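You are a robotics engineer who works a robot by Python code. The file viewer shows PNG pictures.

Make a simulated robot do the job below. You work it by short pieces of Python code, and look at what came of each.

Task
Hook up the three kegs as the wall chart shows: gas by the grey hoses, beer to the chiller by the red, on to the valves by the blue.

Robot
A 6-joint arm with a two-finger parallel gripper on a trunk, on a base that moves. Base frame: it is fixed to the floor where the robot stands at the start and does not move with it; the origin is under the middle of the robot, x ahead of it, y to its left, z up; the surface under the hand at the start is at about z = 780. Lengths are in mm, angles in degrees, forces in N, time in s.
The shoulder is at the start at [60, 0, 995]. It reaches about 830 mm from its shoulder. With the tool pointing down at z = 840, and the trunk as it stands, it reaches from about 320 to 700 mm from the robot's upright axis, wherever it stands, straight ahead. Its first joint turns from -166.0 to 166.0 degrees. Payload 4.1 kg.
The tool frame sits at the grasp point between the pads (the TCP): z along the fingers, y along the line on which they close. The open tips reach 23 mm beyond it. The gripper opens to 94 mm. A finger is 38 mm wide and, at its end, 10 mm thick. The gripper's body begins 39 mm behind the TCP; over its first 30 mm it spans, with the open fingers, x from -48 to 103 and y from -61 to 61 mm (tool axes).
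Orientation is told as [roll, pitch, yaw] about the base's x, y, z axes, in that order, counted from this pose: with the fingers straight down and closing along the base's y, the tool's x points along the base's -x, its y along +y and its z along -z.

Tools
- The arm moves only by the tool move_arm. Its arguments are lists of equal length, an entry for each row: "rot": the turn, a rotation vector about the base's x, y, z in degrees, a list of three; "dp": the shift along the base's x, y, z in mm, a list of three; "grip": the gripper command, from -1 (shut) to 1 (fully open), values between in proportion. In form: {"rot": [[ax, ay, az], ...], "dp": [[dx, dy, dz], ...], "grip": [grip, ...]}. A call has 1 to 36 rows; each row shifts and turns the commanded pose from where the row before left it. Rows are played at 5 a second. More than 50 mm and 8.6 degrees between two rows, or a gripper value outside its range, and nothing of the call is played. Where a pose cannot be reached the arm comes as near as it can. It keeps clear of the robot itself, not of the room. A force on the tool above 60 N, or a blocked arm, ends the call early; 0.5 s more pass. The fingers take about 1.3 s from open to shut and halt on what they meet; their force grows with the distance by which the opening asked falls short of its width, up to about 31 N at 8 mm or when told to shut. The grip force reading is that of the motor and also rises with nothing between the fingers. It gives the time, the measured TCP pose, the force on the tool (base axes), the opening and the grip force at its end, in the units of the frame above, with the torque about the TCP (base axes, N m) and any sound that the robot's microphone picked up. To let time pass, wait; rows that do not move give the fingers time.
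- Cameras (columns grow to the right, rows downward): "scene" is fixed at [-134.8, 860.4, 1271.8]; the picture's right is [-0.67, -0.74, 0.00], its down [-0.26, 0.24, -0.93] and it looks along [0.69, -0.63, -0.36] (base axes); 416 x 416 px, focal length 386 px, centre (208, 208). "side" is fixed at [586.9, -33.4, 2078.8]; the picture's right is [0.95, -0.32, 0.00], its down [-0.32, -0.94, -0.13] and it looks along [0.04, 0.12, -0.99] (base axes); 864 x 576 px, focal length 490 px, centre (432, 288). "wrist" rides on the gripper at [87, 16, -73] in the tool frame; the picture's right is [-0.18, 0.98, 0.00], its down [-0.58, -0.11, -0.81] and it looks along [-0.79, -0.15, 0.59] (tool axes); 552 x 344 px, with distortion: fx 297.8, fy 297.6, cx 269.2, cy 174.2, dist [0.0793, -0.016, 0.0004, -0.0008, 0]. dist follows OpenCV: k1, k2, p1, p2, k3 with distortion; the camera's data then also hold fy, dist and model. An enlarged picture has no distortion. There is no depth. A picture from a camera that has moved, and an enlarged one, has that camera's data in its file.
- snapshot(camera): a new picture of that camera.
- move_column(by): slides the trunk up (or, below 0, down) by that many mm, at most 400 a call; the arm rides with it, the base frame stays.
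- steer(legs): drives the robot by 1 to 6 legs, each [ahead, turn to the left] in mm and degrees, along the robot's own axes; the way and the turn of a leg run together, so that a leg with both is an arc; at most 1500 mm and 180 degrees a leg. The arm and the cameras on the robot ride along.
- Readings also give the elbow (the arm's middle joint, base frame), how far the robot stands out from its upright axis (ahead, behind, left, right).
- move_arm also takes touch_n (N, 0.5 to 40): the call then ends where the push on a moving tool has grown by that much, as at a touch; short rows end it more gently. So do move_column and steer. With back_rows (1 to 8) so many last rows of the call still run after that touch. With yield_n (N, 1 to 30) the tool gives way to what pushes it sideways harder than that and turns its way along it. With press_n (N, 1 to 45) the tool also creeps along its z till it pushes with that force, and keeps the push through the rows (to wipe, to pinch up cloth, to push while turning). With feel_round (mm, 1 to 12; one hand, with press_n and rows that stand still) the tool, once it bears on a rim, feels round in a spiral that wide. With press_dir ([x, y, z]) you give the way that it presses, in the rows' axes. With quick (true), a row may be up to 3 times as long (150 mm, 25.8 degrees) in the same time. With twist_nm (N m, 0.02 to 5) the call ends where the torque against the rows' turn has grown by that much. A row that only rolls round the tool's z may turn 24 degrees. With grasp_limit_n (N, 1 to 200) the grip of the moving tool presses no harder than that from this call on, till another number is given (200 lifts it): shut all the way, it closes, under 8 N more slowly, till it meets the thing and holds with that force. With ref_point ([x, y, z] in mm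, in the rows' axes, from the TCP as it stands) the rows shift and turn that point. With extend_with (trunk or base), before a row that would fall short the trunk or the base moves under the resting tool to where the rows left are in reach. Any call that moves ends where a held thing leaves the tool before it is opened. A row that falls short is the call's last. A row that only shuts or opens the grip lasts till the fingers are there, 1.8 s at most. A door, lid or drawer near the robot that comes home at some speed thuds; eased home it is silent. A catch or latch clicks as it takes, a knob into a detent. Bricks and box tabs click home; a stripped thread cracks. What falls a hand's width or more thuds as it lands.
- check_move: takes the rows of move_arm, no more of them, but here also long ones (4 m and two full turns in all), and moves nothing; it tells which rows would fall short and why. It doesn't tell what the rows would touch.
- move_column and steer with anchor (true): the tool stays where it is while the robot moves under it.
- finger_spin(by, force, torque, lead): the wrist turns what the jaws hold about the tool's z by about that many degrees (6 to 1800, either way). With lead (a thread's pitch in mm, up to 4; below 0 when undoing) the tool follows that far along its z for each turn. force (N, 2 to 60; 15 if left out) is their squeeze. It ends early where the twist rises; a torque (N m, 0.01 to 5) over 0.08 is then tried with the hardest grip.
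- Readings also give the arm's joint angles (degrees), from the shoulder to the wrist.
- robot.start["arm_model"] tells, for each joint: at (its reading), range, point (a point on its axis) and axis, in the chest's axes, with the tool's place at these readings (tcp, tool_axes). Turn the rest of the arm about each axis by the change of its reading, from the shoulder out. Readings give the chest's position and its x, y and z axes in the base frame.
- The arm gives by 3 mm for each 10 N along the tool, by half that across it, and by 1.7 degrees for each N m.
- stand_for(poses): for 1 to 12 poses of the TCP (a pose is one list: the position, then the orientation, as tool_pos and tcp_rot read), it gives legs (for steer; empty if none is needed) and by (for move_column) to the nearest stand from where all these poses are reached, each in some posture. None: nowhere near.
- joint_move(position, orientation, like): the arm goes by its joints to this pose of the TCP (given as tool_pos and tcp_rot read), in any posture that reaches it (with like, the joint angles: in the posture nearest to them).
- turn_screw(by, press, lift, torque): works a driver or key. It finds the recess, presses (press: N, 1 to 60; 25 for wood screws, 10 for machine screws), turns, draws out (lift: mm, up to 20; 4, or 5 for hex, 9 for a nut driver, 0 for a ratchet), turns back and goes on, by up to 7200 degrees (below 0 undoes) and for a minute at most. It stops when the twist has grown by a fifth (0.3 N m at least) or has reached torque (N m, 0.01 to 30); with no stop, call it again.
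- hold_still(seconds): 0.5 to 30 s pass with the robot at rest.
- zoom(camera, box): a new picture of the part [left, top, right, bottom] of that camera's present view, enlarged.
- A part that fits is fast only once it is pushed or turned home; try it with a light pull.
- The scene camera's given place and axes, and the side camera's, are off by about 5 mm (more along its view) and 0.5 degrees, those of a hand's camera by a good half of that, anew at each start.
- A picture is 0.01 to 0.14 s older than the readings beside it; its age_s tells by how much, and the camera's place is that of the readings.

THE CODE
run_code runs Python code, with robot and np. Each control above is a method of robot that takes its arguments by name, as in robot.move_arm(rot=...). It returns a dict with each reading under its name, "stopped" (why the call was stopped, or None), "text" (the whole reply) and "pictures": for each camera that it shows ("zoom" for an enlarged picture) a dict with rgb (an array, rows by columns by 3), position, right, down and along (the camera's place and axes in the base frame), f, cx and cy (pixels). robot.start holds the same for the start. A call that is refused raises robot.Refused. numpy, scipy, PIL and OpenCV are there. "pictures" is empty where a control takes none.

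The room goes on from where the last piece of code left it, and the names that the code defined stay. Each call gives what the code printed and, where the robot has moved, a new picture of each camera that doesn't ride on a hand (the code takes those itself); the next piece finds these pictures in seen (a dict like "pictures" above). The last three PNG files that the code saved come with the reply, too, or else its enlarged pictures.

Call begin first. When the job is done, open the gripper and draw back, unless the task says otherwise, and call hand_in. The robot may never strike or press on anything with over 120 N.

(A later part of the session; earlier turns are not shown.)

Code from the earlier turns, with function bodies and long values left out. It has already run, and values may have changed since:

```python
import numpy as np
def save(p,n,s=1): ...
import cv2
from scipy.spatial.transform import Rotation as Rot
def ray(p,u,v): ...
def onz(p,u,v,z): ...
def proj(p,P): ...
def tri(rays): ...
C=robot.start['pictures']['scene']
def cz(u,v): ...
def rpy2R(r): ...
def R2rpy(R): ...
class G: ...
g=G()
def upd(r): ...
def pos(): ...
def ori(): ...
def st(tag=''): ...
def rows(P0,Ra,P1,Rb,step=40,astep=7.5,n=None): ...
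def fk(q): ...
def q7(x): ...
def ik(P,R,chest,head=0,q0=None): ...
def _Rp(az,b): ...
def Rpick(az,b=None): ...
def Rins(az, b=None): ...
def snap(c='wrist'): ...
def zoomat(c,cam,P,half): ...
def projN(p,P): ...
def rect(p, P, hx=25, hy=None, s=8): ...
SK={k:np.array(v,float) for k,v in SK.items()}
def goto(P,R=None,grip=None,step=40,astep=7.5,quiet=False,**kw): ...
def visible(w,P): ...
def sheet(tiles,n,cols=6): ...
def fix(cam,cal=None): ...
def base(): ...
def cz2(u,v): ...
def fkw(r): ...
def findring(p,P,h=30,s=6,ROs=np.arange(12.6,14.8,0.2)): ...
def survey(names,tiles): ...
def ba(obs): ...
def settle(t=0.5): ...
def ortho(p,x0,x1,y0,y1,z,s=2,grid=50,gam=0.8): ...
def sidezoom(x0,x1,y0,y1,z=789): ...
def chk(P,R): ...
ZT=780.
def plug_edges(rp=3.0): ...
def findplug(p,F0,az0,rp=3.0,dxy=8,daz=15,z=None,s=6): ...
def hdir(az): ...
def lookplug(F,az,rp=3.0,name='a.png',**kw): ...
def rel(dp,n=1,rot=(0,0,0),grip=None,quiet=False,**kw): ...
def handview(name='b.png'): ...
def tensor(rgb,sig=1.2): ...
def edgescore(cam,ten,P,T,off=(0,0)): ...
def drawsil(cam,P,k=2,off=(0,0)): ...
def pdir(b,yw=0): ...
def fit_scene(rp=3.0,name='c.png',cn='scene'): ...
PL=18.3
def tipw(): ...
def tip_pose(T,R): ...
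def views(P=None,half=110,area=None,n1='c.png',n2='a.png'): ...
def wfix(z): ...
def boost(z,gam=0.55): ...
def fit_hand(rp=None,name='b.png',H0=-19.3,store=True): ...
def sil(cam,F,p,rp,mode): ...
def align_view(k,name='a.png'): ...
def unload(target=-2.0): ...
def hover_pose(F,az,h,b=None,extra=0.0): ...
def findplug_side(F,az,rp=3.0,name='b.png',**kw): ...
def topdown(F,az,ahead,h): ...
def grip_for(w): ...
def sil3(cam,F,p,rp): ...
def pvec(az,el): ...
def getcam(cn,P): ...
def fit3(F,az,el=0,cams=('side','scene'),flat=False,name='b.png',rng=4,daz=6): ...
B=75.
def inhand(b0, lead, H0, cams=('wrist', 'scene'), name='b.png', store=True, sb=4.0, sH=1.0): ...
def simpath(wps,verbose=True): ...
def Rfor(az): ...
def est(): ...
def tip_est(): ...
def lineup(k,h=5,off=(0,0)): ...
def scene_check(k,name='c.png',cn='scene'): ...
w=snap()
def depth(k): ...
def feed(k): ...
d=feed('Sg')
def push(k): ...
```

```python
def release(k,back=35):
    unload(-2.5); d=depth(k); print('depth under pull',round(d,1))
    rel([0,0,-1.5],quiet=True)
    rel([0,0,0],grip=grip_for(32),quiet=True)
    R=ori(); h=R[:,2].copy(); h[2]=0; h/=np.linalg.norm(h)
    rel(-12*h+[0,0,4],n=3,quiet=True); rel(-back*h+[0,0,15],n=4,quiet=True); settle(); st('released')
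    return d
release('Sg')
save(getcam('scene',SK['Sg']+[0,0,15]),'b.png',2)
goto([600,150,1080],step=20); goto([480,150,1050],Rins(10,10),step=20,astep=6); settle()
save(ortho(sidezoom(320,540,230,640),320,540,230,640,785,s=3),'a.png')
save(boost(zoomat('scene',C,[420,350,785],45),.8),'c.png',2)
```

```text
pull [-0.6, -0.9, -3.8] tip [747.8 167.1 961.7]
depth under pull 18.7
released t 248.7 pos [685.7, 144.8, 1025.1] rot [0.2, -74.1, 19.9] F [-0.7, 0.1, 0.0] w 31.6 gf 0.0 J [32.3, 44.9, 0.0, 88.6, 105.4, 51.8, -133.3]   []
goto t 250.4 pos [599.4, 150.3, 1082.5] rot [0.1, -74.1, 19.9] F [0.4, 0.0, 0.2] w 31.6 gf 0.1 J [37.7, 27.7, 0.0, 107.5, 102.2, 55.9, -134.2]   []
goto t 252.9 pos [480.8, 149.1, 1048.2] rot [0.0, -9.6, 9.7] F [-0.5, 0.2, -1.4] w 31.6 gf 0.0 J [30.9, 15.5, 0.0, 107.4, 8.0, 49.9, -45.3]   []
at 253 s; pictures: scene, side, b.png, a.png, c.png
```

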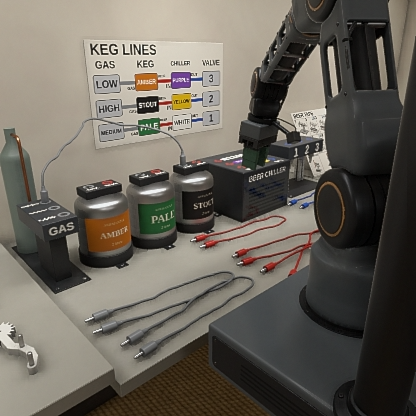

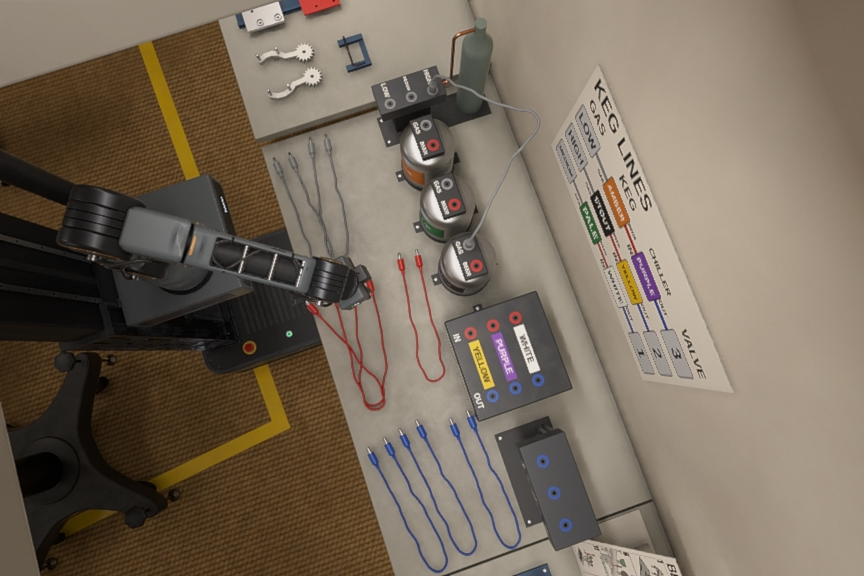

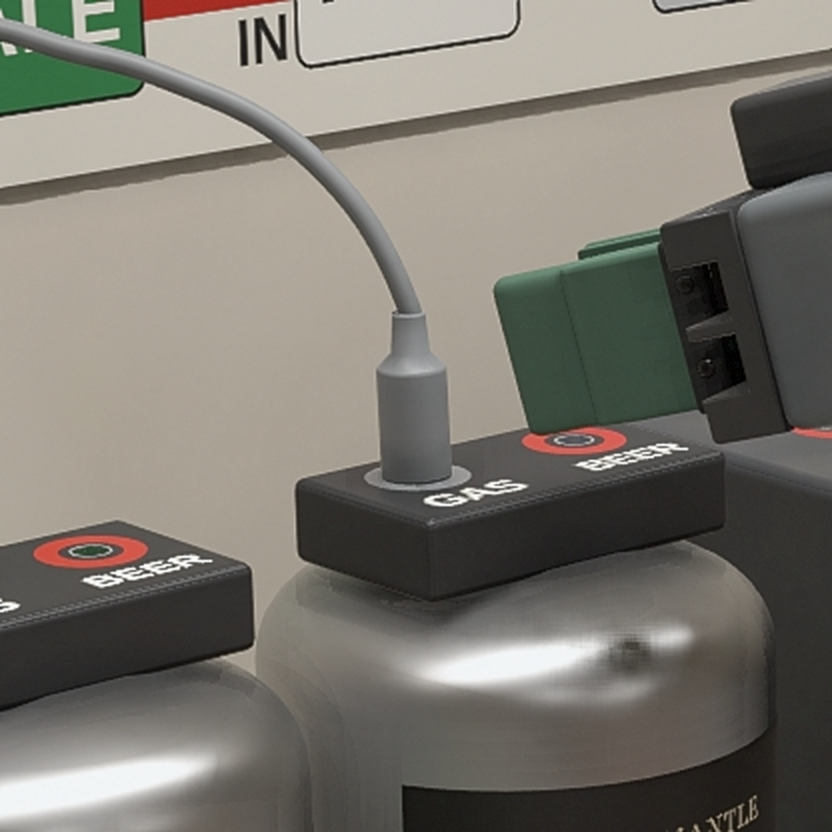

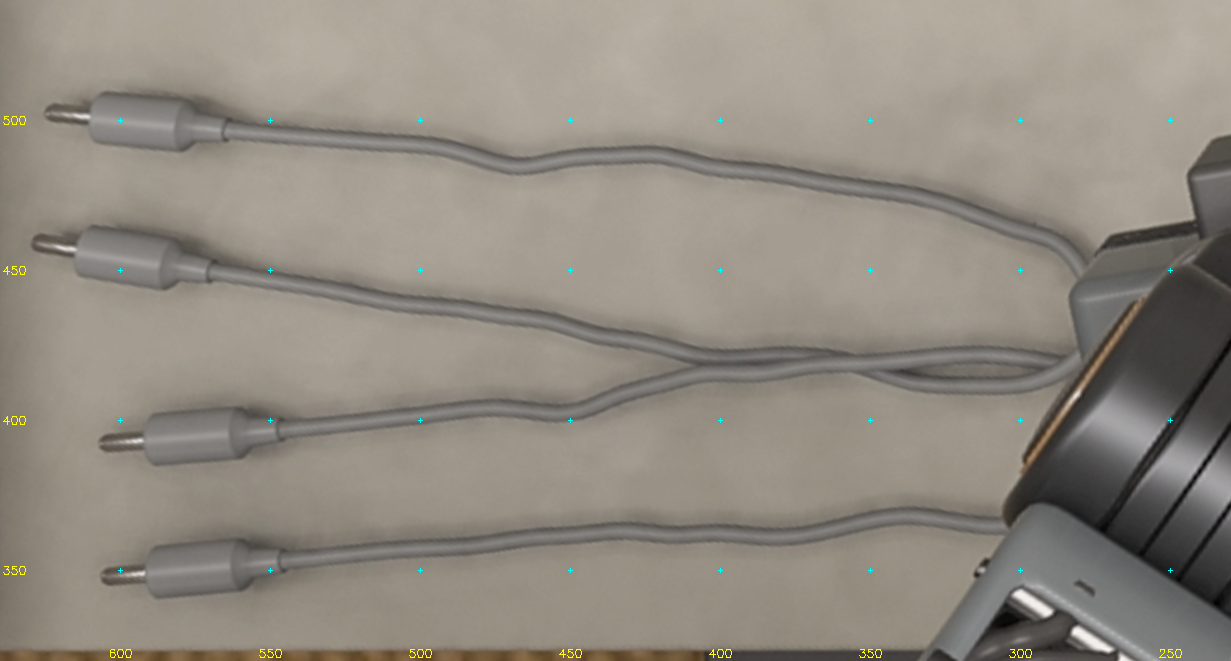

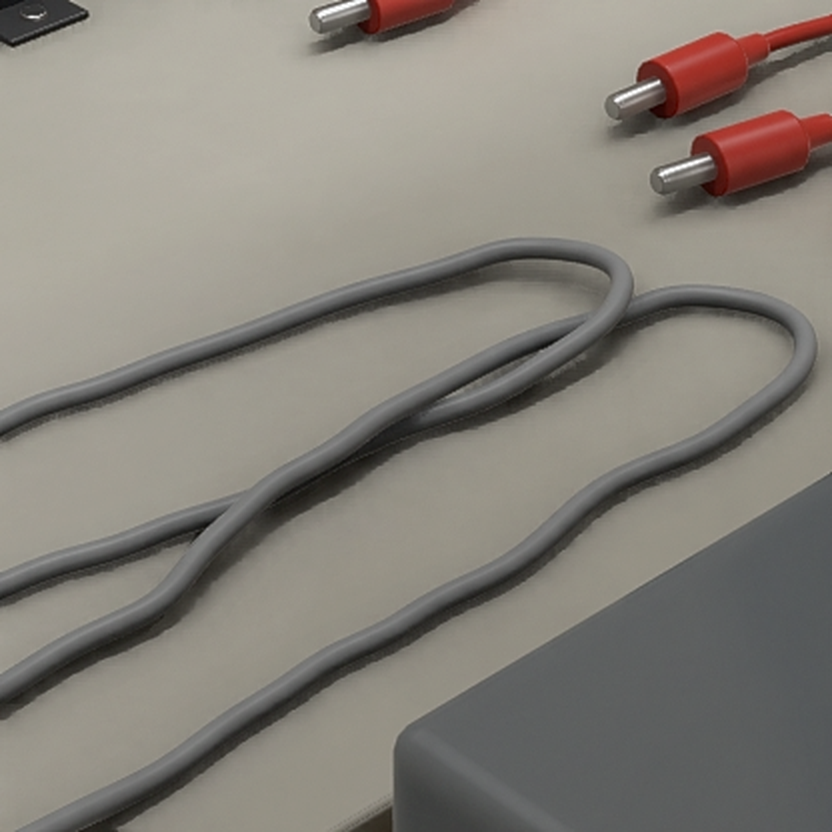

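```python
def td_pose(F,az,h,back=14): 
    P=np.array(F,float)-back*hdir(az); P[2]=ZT+23+h; return P,Rpick(az,90)
def precise(P,R,tol=0.9,n=3):
    for i in range(n):
        settle(0.5); Pe,Re=est(); e=P-Pe; rv=Rot.from_matrix(R@Re.T).as_rotvec(degrees=True)
        if np.linalg.norm(e)<tol and np.linalg.norm(rv)<0.5: break
        rel(e*0.85,rot=rv*0.85,n=int(max(1,np.ceil(np.linalg.norm(e)/6))),quiet=True)
def td_pick(F,az,back=14,h=3.0,w=30,zs=70):
    goto(*td_pose(F,az,zs,back),step=22,grip=grip_for(w),quiet=True); settle(0.6)
    P,R=td_pose(F,az,24,back); goto(P,R,step=14,quiet=True); precise(P,R,1.5,2)
    r=rel([0,0,h-24],n=8,touch_n=3,quiet=True)
    rel([0,0,0],grip=-1,quiet=True); settle(); st('picked')
def td_place(F,az,back=14,h=3.0,lift=25,w=24,up=True):
    rel([0,0,lift],n=3,quiet=True)
    goto(*td_pose(F,az,h+lift,back),step=12,astep=5,quiet=True); settle()
    goto(*td_pose(F,az,h,back),step=4,touch_n=3,quiet=True)
    rel([0,0,0],grip=grip_for(w),quiet=True); settle(0.8); st('placed')
    if up: rel([0,0,60],n=5,quiet=True)
F4,a4,_=fit3([502,606,789],84,flat=True,name=None)
F2,a2,_=fit3([393,588,789],94,flat=True,name=None)
goto([480,400,950],Rpick(130,90),step=30)
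td_pick(F4,a4)
td_place([595,598,789],70)
goto([450,420,960],step=25);settle()
save(ortho(sidezoom(320,660,230,640),320,660,230,640,785,s=2.5),'a.png')
```

```text
fit3 [500.4 604.6 789. ] az 82.6 el 0.0 score 0.55
fit3 [393.6 587.  789. ] az 90.8 el 0.0 score 0.48
goto t 256.3 pos [480.2, 401.1, 951.4] rot [0.1, -0.2, -49.6] F [0.7, -0.3, 0.2] w 31.6 gf 0.0 J [-5.9, 21.3, 0.0, 118.6, -0.2, 40.0, 56.0]   []
picked t 266.7 pos [497.3, 591.4, 806.7] rot [0.0, 0.0, -97.2] F [0.8, -0.5, -0.8] w 16.4 gf 30.7 J [-29.4, 50.9, 0.0, 98.1, 0.0, 31.0, 126.9]   []
goto t 268.6 pos [508.4, 591.3, 832.3] rot [-0.1, -0.1, -99.1] F [-0.2, -0.6, 0.2] w 0.0 gf 23.6 J [-28.6, 48.5, 0.0, 96.7, 0.0, 35.0, 128.0] STOP stopped in row 3: the held thing left the tool; the commanded pose is now the measured one []
placed t 275.4 pos [589.2, 583.7, 807.3] rot [0.1, 0.3, -109.7] F [-0.1, 0.4, 0.6] w 24.1 gf 0.1 J [-23.8, 61.0, 0.0, 75.7, 0.2, 43.0, 133.7]   []
goto t 279.4 pos [452.4, 418.6, 958.4] rot [0.1, 0.4, -109.7] F [0.2, 0.3, 0.1] w 24.1 gf 0.1 J [-9.0, 16.8, 0.0, 123.9, 0.4, 39.1, 118.7]   []
at 280 s; pictures: scene, side, a.png
```

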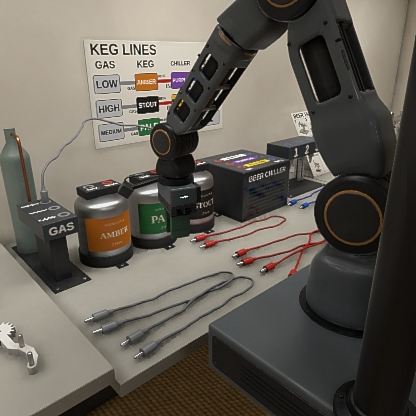

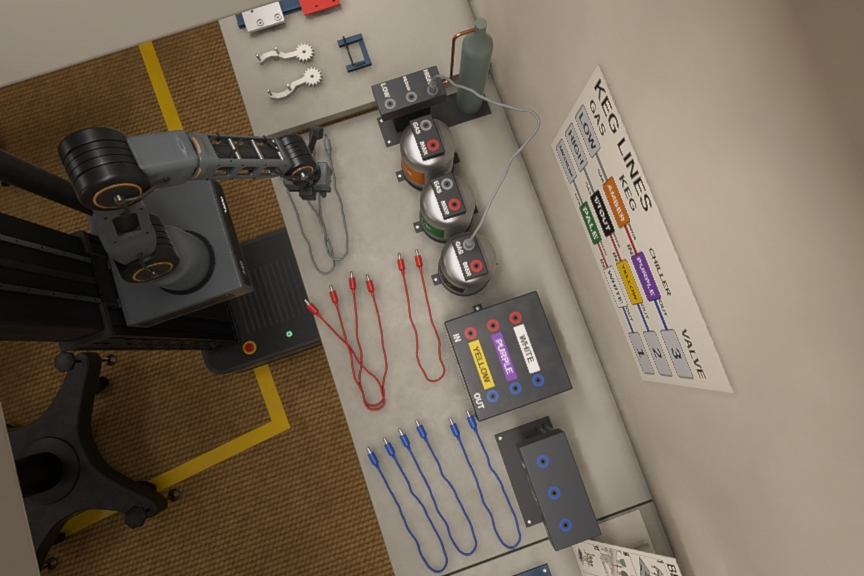

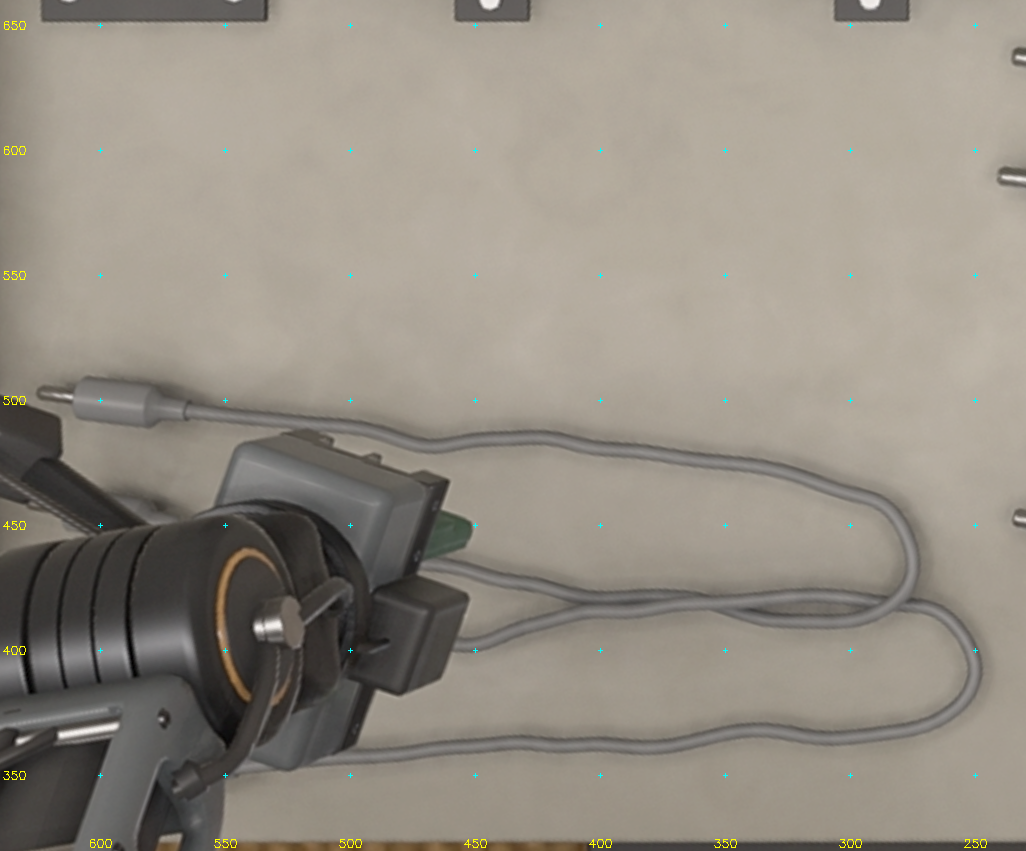

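```python
F4,a4,_=fit3([500.5,605,789],83,flat=True,name=None,cams=('scene','side'))
td_pick(F4,a4,h=1.0)
ims=[snap()['rgb'][:200,160:380]]
for i in range(5):
    r=rel([0,0,4],n=2); settle(); ims.append(snap()['rgb'][:200,160:380])
    if r['stopped']: break
save(np.hstack(ims),'a.png',1.2)
save(getcam('scene',pos()-[0,0,20]),'c.png',2)
```

```text
fit3 [498.3 605.5 789. ] az 88.1 el 0.0 score 0.53
picked t 287.7 pos [498.0, 592.2, 804.0] rot [-0.3, 0.1, -91.7] F [0.5, -0.5, 0.1] w 16.5 gf 31.1 J [-29.3, 51.5, 0.0, 97.5, 0.3, 31.3, 121.0]   []
rel t 288.4 pos [498.3, 591.4, 807.6] rot [-0.3, 0.1, -91.7] F [-0.1, 0.3, 0.0] w 16.5 gf 30.8 J [-29.2, 50.9, 0.0, 97.8, 0.3, 31.6, 120.8]   []
rel t 289.6 pos [499.7, 591.4, 812.2] rot [-0.3, 0.1, -91.7] F [0.1, -0.4, 0.1] w 16.5 gf 31.1 J [-29.2, 50.3, 0.0, 98.0, 0.3, 32.0, 120.9]   []
rel t 290.8 pos [498.5, 592.1, 816.3] rot [-0.3, 0.1, -91.7] F [-0.5, 0.3, 0.1] w 16.5 gf 30.6 J [-29.3, 49.7, 0.0, 98.2, 0.3, 32.4, 121.0]   []
rel t 292.0 pos [497.8, 591.3, 819.6] rot [-0.3, 0.1, -91.7] F [0.6, -0.8, -0.5] w 16.5 gf 31.0 J [-29.3, 49.1, 0.0, 98.4, 0.3, 32.8, 121.0]   []
rel t 293.3 pos [499.0, 592.9, 823.6] rot [-0.3, 0.1, -91.7] F [0.0, 0.0, -0.5] w 16.5 gf 31.1 J [-29.3, 48.6, 0.0, 98.3, 0.3, 33.4, 121.0]   []
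at 294 s; pictures: scene, side, a.png, c.png
```

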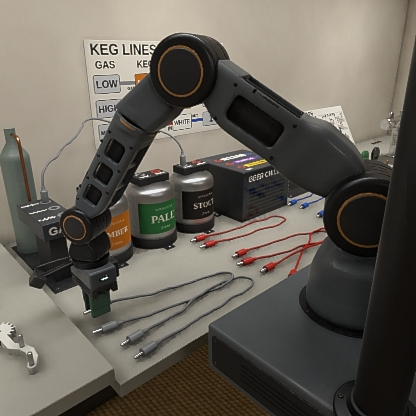

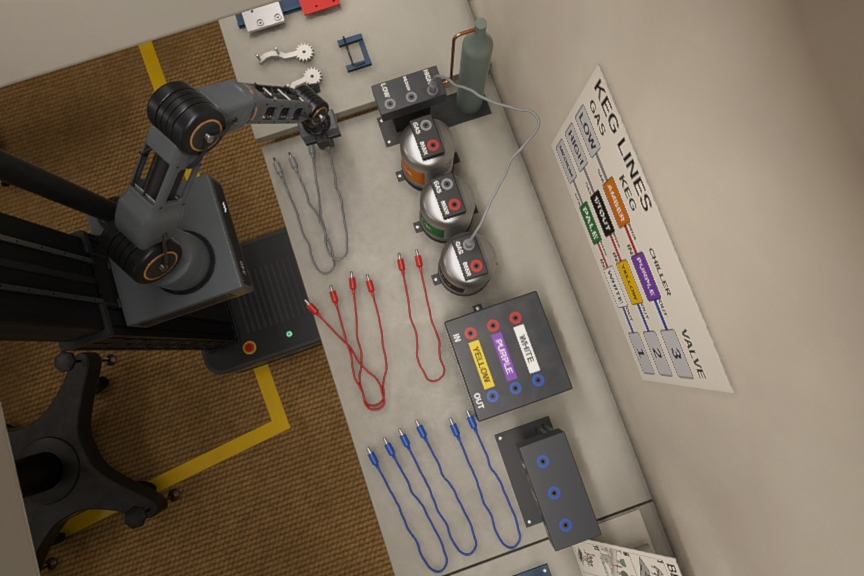

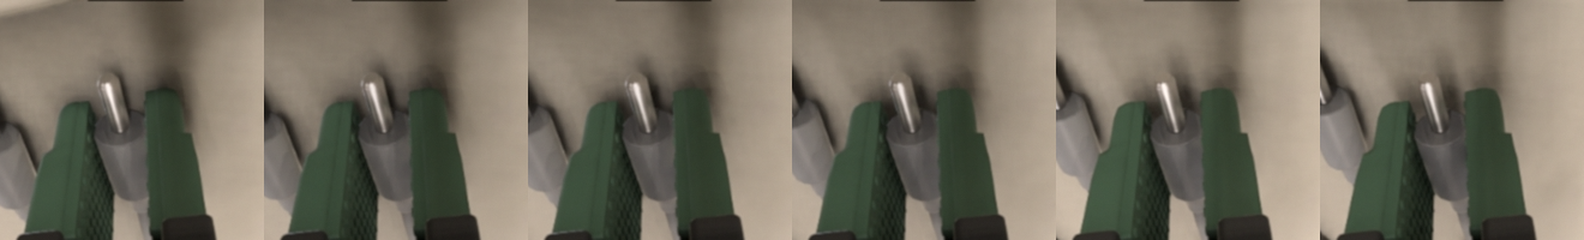

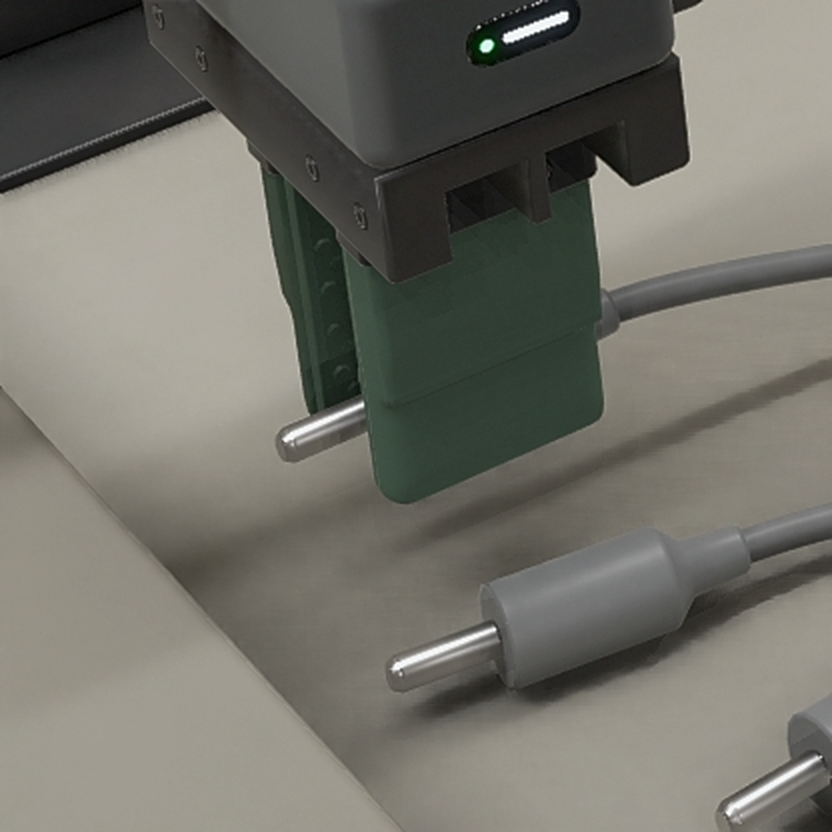

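```python
class Lost(Exception): pass
def upd(r):
    if 'tool_pos' in r: g.r=r
    if r.get('stopped') and ('left the tool' in r['stopped'] or 'blocked' in r['stopped'] or 'above' in r['stopped']): st('ABORT'); raise Lost(r['stopped'])
    return r
td_place([595,598,789],70,h=1.0,lift=4)
goto([470,380,940],step=25);settle()
F2,a2,_=fit3([393.6,587,789],92,flat=True,name=None,cams=('scene',))
save(ortho(sidezoom(320,660,230,640),320,660,230,640,785,s=2.5),'a.png')
```

```text
placed t 299.5 pos [590.7, 585.9, 804.6] rot [0.2, 0.1, -110.2] F [0.4, 0.3, 0.4] w 23.3 gf 0.0 J [-24.0, 61.4, 0.0, 75.4, -0.2, 42.9, 134.7]   []
goto t 303.5 pos [470.2, 378.9, 938.8] rot [0.2, 0.2, -110.1] F [-0.6, 0.4, 0.7] w 23.3 gf 0.1 J [-2.5, 21.6, 0.0, 121.3, 0.2, 36.7, 112.8]   []
fit3 [391.3 588.9 789. ] az 96.0 el 0.0 score 0.62
at 304 s; pictures: scene, side, a.png
```

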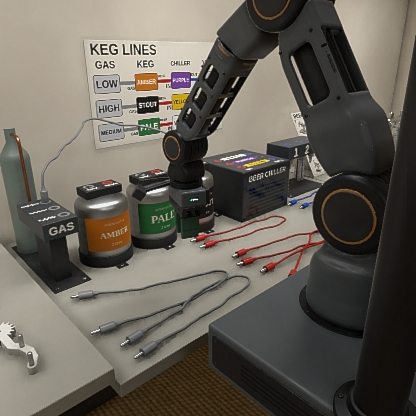

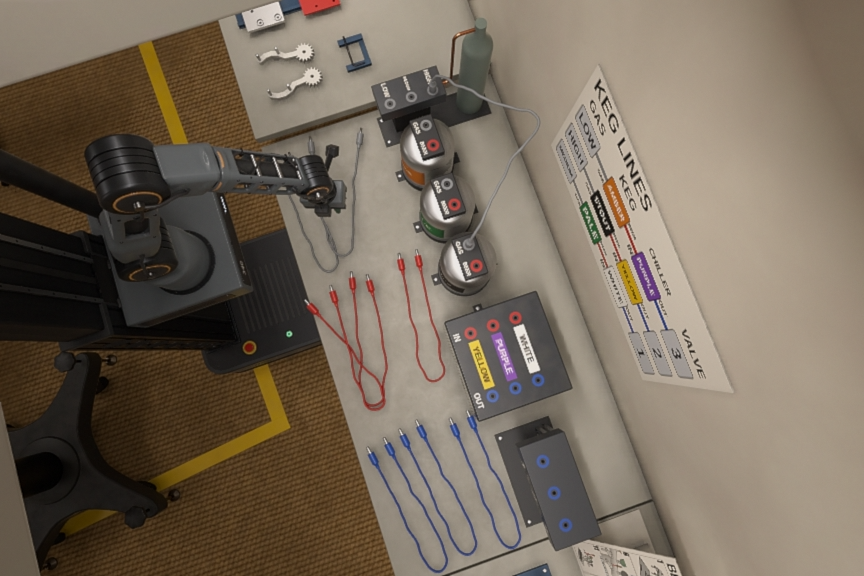

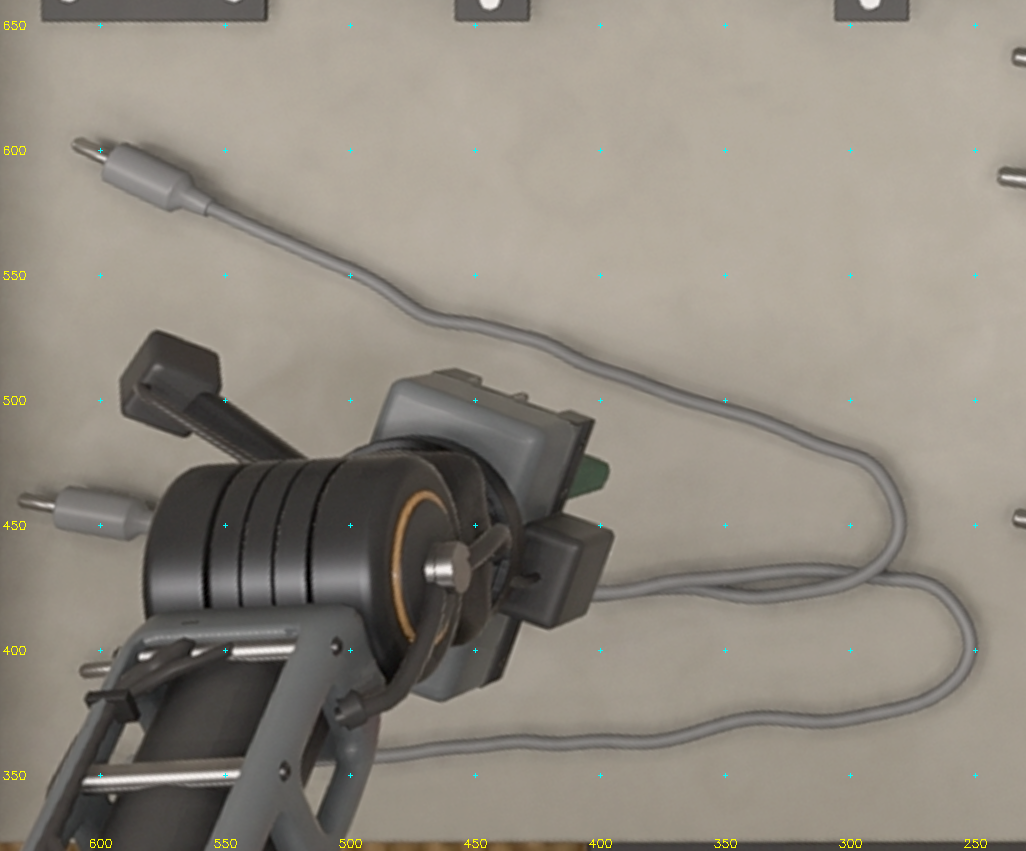

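```python
goto([470,250,960],Rpick(93,90),step=25,quiet=True);settle()
F2,a2,_=fit3([392.5,588,789],94,flat=True,name='b.png')
goto([420,450,920],step=25,quiet=True)
td_pick(F2,a2,h=1.0)
td_place([522,578,789],73,h=1.0,lift=30)
goto([500,180,980],step=25);settle()
save(ortho(sidezoom(320,660,230,640),320,660,230,640,785,s=2.5),'a.png')
save(boost(zoomat('scene',C,[440,380,785],55),.8),'c.png',2)
```

```text
fit3 [393.4 588.1 789. ] az 91.7 el 0.0 score 0.48
picked t 316.9 pos [392.6, 573.3, 804.1] rot [0.1, -0.1, -88.3] F [0.5, 0.3, 0.4] w 16.5 gf 30.9 J [-35.1, 42.1, 0.0, 120.6, -0.5, 17.1, 124.1]   []
placed t 324.4 pos [519.4, 563.2, 804.5] rot [0.0, -0.2, -107.2] F [-0.2, 0.6, 0.2] w 23.7 gf 0.1 J [-25.1, 51.9, 0.0, 96.3, -0.1, 31.9, 132.7]   []
goto t 329.7 pos [499.4, 179.1, 980.6] rot [0.0, -0.1, -107.2] F [-0.1, 0.3, -0.1] w 23.7 gf 0.1 J [23.9, 26.0, 0.0, 104.7, 0.0, 49.3, 83.5]   []
at 330 s; pictures: scene, side, b.png, a.png, c.png
```

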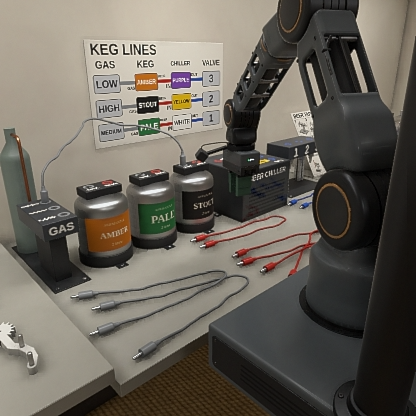

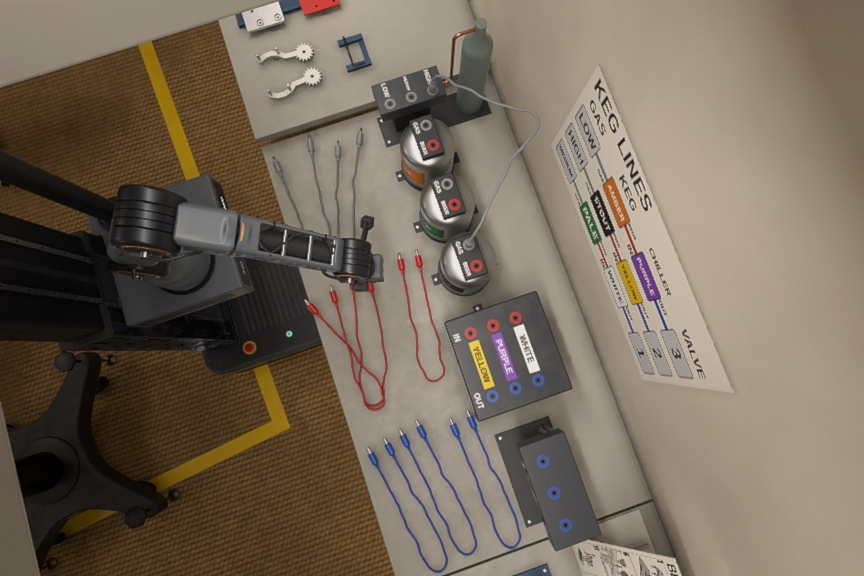

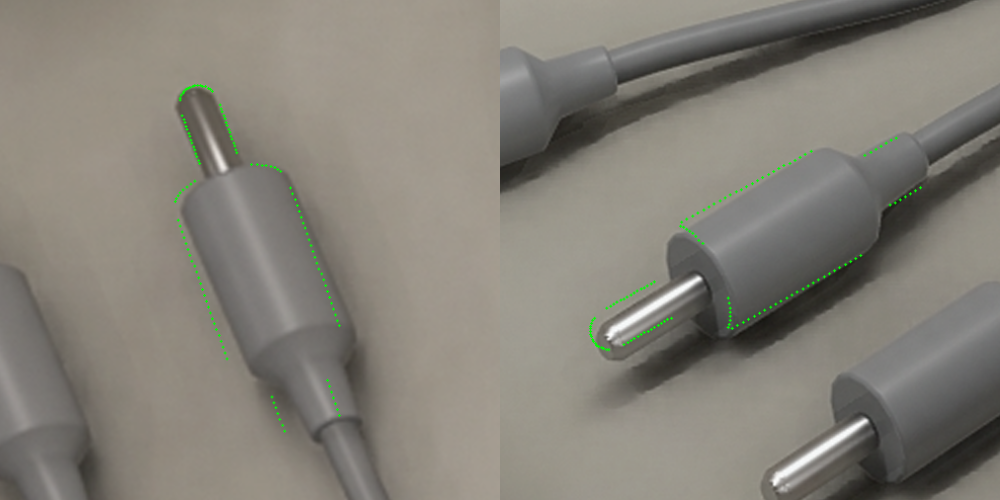

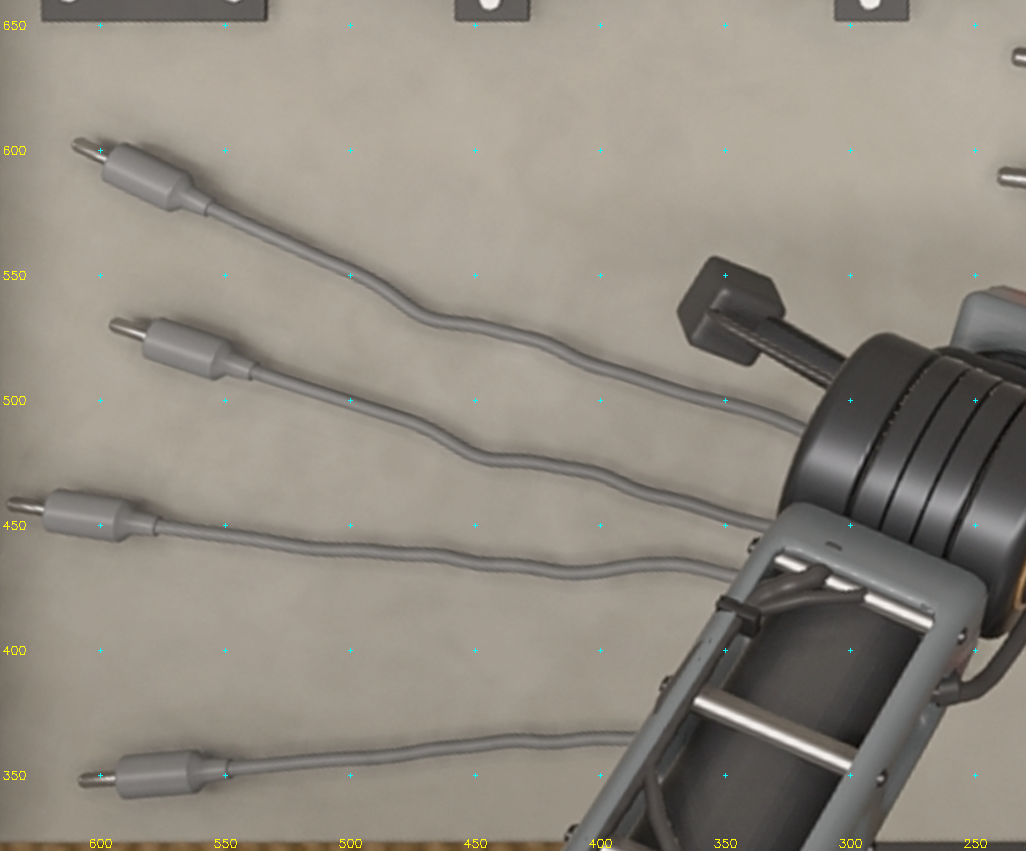

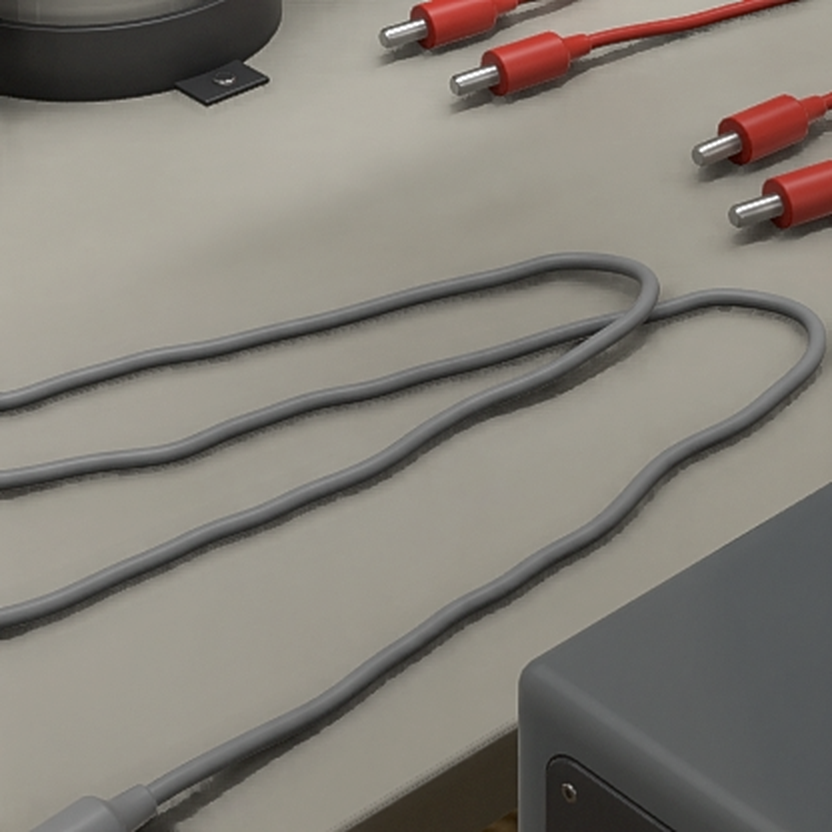

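```python
def pick_slant(F,az,b=32.,w=34,pre=True):
    global B; B=b
    P,R=hover_pose(F,az,50,b)
    goto(P,R,step=20,grip=grip_for(w),quiet=True); settle(0.6)
    F,az,_=fit3(F,az,0,cams=('wrist',),flat=True,rng=3,daz=4,name=None)
    P,R=hover_pose(F,az,16,b); goto(P,R,step=12,quiet=True); settle(0.6)
    F,az,_=fit3(F,az,0,cams=('wrist',),flat=True,rng=2,daz=3,name='a.png')
    P,R=hover_pose(F,az,14,b); precise(P,R,0.8,3)
    r=rel([0,0,-16],n=16,touch_n=2.0,quiet=True); settle(); st('down')
    return F,az
def grab(b=32.):
    rel([0,0,0.3],grip=g.grip,quiet=True); rel([0,0,0],grip=-1,quiet=True); settle(); st('closed')
    rel([0,0,8],n=3,quiet=True); rel([0,0,22],n=4,quiet=True); settle()
F4,a4,_=fit3([596,597,789],68,flat=True,name=None,cams=('side',))
wps=[([520,480,950],Rpick(a4,50)),hover_pose(F4,a4,50,32)]
if simpath(wps):
    goto(*wps[0],step=25,quiet=True)
    F4,a4=pick_slant(F4,a4)
    grab()
    x=inhand(32,32.6,-19.3)
```

```text
fit3 [595.4 592.4 789. ] az 63.6 el 0.0 score 0.63
  wp [520. 480. 950.] q [ -2.9  25.8   0.  121.6  75.2  35.5  54.1] maxstep 15 err 0.0 min|j6| 35
  wp [580.9 563.2 858.3] q [ -9.4  51.8   0.  105.7 110.2  47.2  25.1] maxstep 15 err 0.0 min|j6| 38
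fit3 [594.7 591.6 789. ] az 64.5 el 0.0 score 0.59
fit3 [593.8 590.6 789. ] az 64.3 el 0.0 score 0.61
rel t 344.7 pos [577.4, 561.6, 807.8] rot [0.0, 58.0, -115.7] F [-0.1, -0.9, 0.3] w 33.4 gf 0.0 J [-8.6, 60.0, 0.0, 101.5, 112.5, 49.2, 20.2] STOP stopped in row 16: the force on the tool changed by as much as was asked; the commanded pose now lies on the row's line, as far along as the tool got []
down t 345.2 pos [577.4, 561.6, 807.8] rot [0.0, 58.0, -115.7] F [-0.2, 0.3, 0.5] w 33.4 gf 0.1 J [-8.6, 60.0, 0.0, 101.5, 112.5, 49.2, 20.2]   []
closed t 347.3 pos [577.4, 561.6, 807.8] rot [0.0, 58.0, -115.7] F [-0.2, 0.3, 0.2] w 16.7 gf 30.8 J [-8.6, 60.0, 0.0, 101.5, 112.5, 49.2, 20.2]   []
inhand [34.54, -0.02, -19.27, 31.97, -0.48, 0.02, 0.28] 0.7 tip_t [11.6 -0.3 55. ]
at 350 s; pictures: scene, side, a.png, b.png
```

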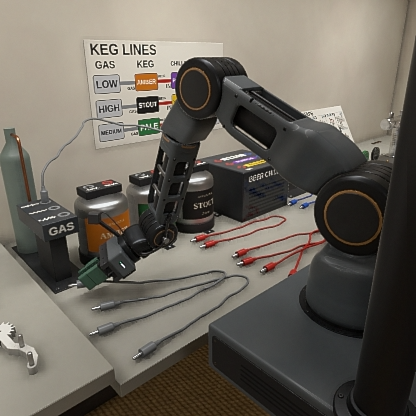

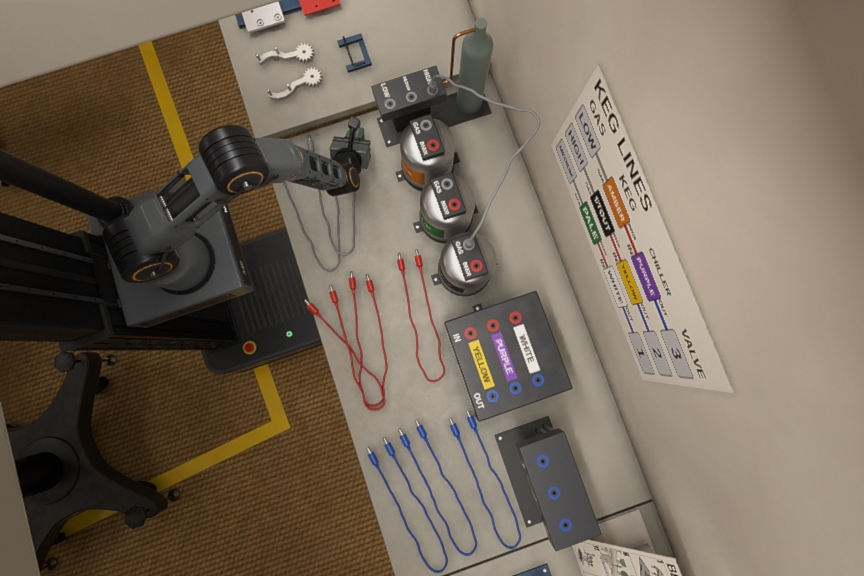

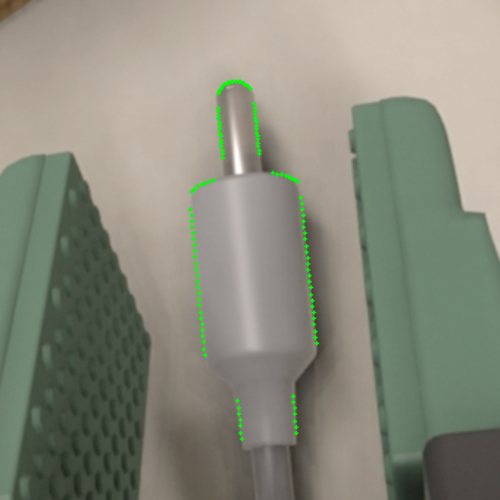

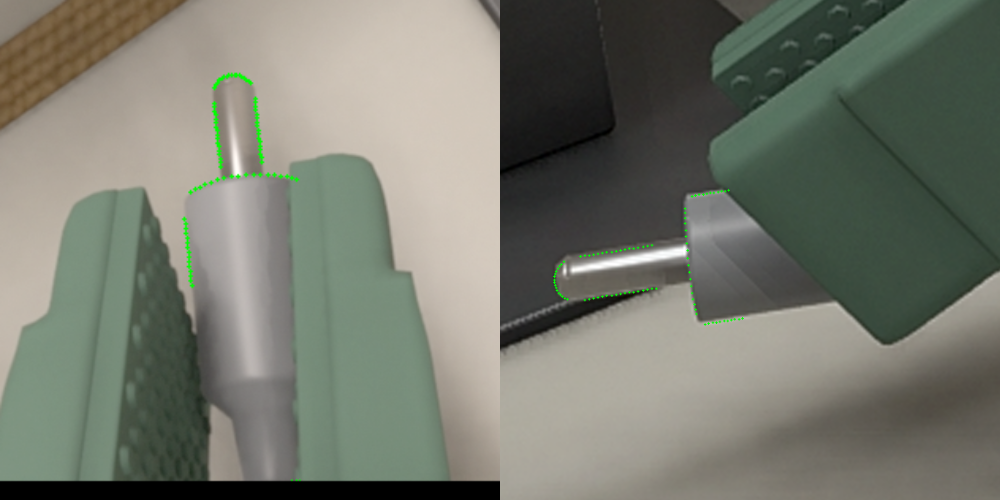

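```python
R=Rfor(0)
wps=[([560,490,900],ori()),([560,440,980],ori()),([580,360,1040],R),([520,220,1040],R)]
if simpath(wps):
    for P,Rr in wps: goto(P,Rr,step=18,astep=6,quiet=True)
settle(); st()
views([560,400,860],area=(320,860,100,680))
```

```text
wp [560. 490. 900.] q [  0.6  42.8   0.  113.9  99.   51.   27.3] maxstep 6 err 0.0 min|j6| 49
  wp [560. 440. 980.] q [  7.6  30.9   0.  115.3  84.7  54.   40.6] maxstep 7 err 0.0 min|j6| 52
  wp [ 580.  360. 1040.] q [  0.   14.7   0.  114.9   1.4  18.3  -1.2] maxstep 6 err 0.0 min|j6| 18
  wp [ 520.  220. 1040.] q [ 22.6   9.8   0.  121.7  33.9  22.2 -51.2] maxstep 18 err 0.0 min|j6| 18
 t 361.1 pos [518.9, 219.7, 1039.1] rot [0.4, -32.1, 0.0] F [-0.2, -0.1, 0.1] w 16.7 gf 30.6 J [22.9, 9.7, 0.0, 122.0, 34.2, 21.7, -51.7]   []
at 362 s; pictures: scene, side, c.png, a.png
```

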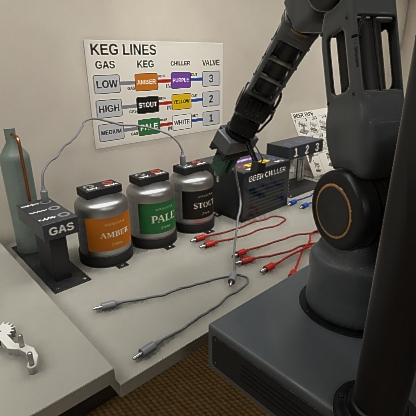

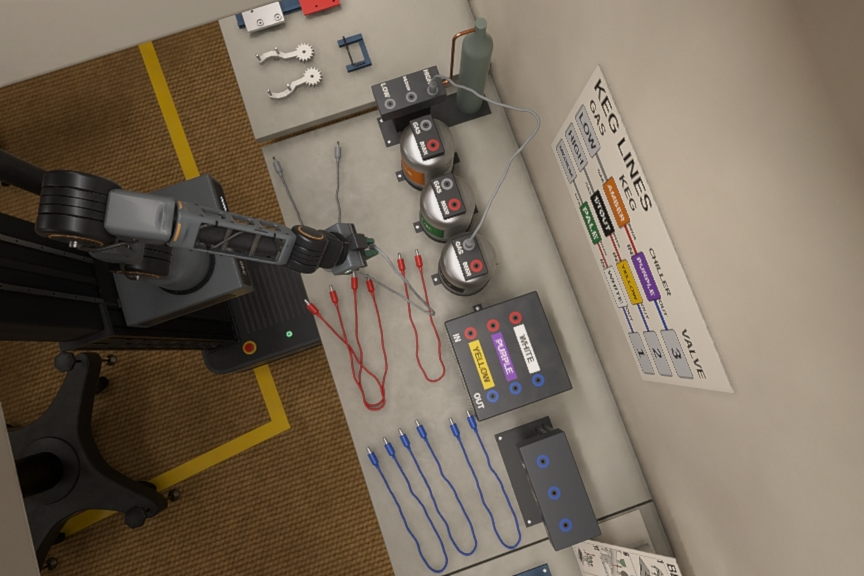

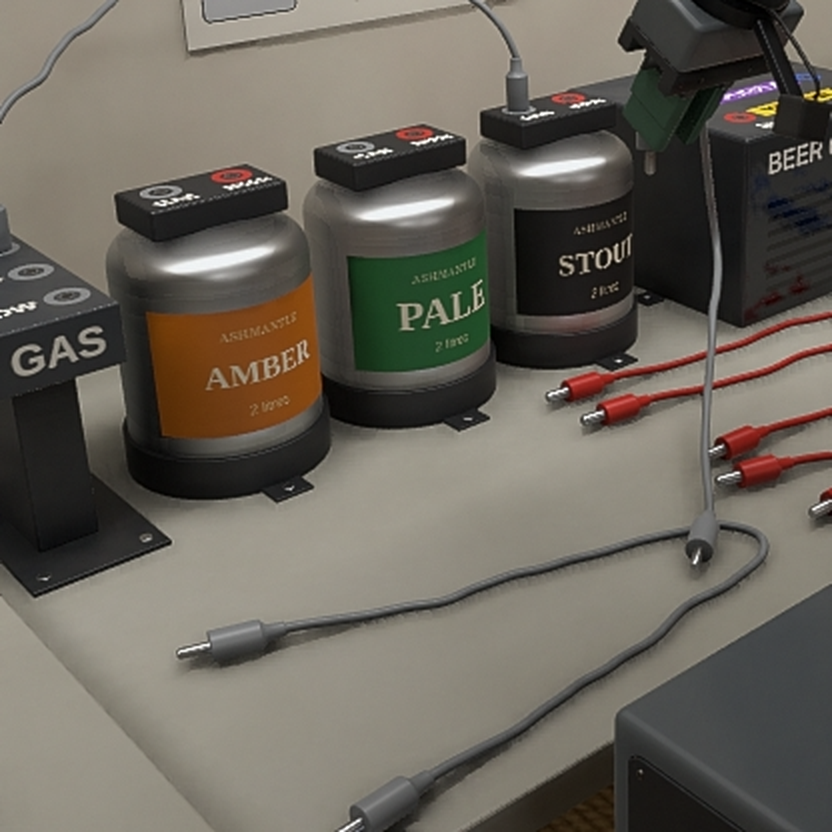

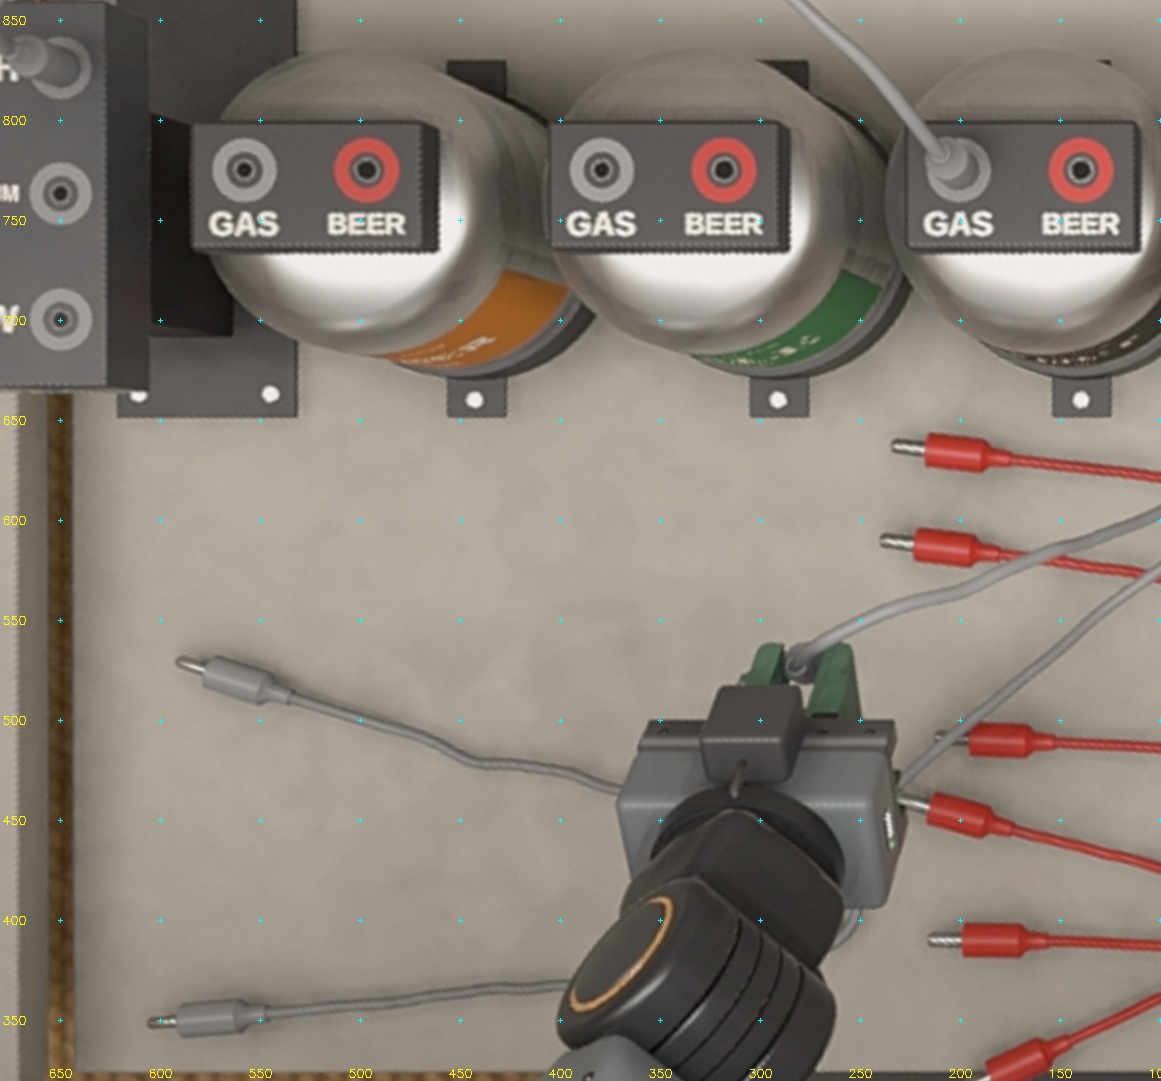

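```python
wps=[([660,280,1090],R),([660,450,1070],R),tip_pose(SK['MED']+[-25,0,60],R),tip_pose(SK['MED']+[0,0,25],R)]
if simpath(wps):
    for P,Rr in wps: goto(P,Rr,step=15,astep=6,quiet=True)
settle(); st()
x=inhand(32,34.5,-19.3,cams=('wrist',),store=False)
views([600,450,880],area=(320,860,100,680))
```

```text
wp [ 660.  280. 1090.] q [  9.5  24.8   0.   90.7  10.   33.3 -16.3] maxstep 11 err 0.0 min|j6| 24
  wp [ 660.  450. 1070.] q [-10.7  26.4   0.   91.9 -10.3  30.5  18.2] maxstep 9 err 0.0 min|j6| 30
  wp [ 697.   564.5 1062.8] q [-21.7  39.4   0.   72.1 -17.3  39.5  32.3] maxstep 8 err 0.0 min|j6| 33
  wp [ 722.   564.5 1027.8] q [-20.8  46.4   0.   66.1 -17.   38.3  31.5] maxstep 4 err 0.0 min|j6| 38
 t 375.6 pos [721.0, 564.3, 1028.6] rot [0.9, -31.6, -0.6] F [0.2, -0.6, 0.5] w 16.7 gf 30.7 J [-20.3, 46.2, 0.0, 66.1, -16.2, 38.7, 31.0]   []
inhand [34.44, 0.13, -19.18, 33.27, -0.53] 0.53 tip_t [12.4 -0.2 54.5]
at 378 s; pictures: scene, side, b.png, c.png, a.png
```

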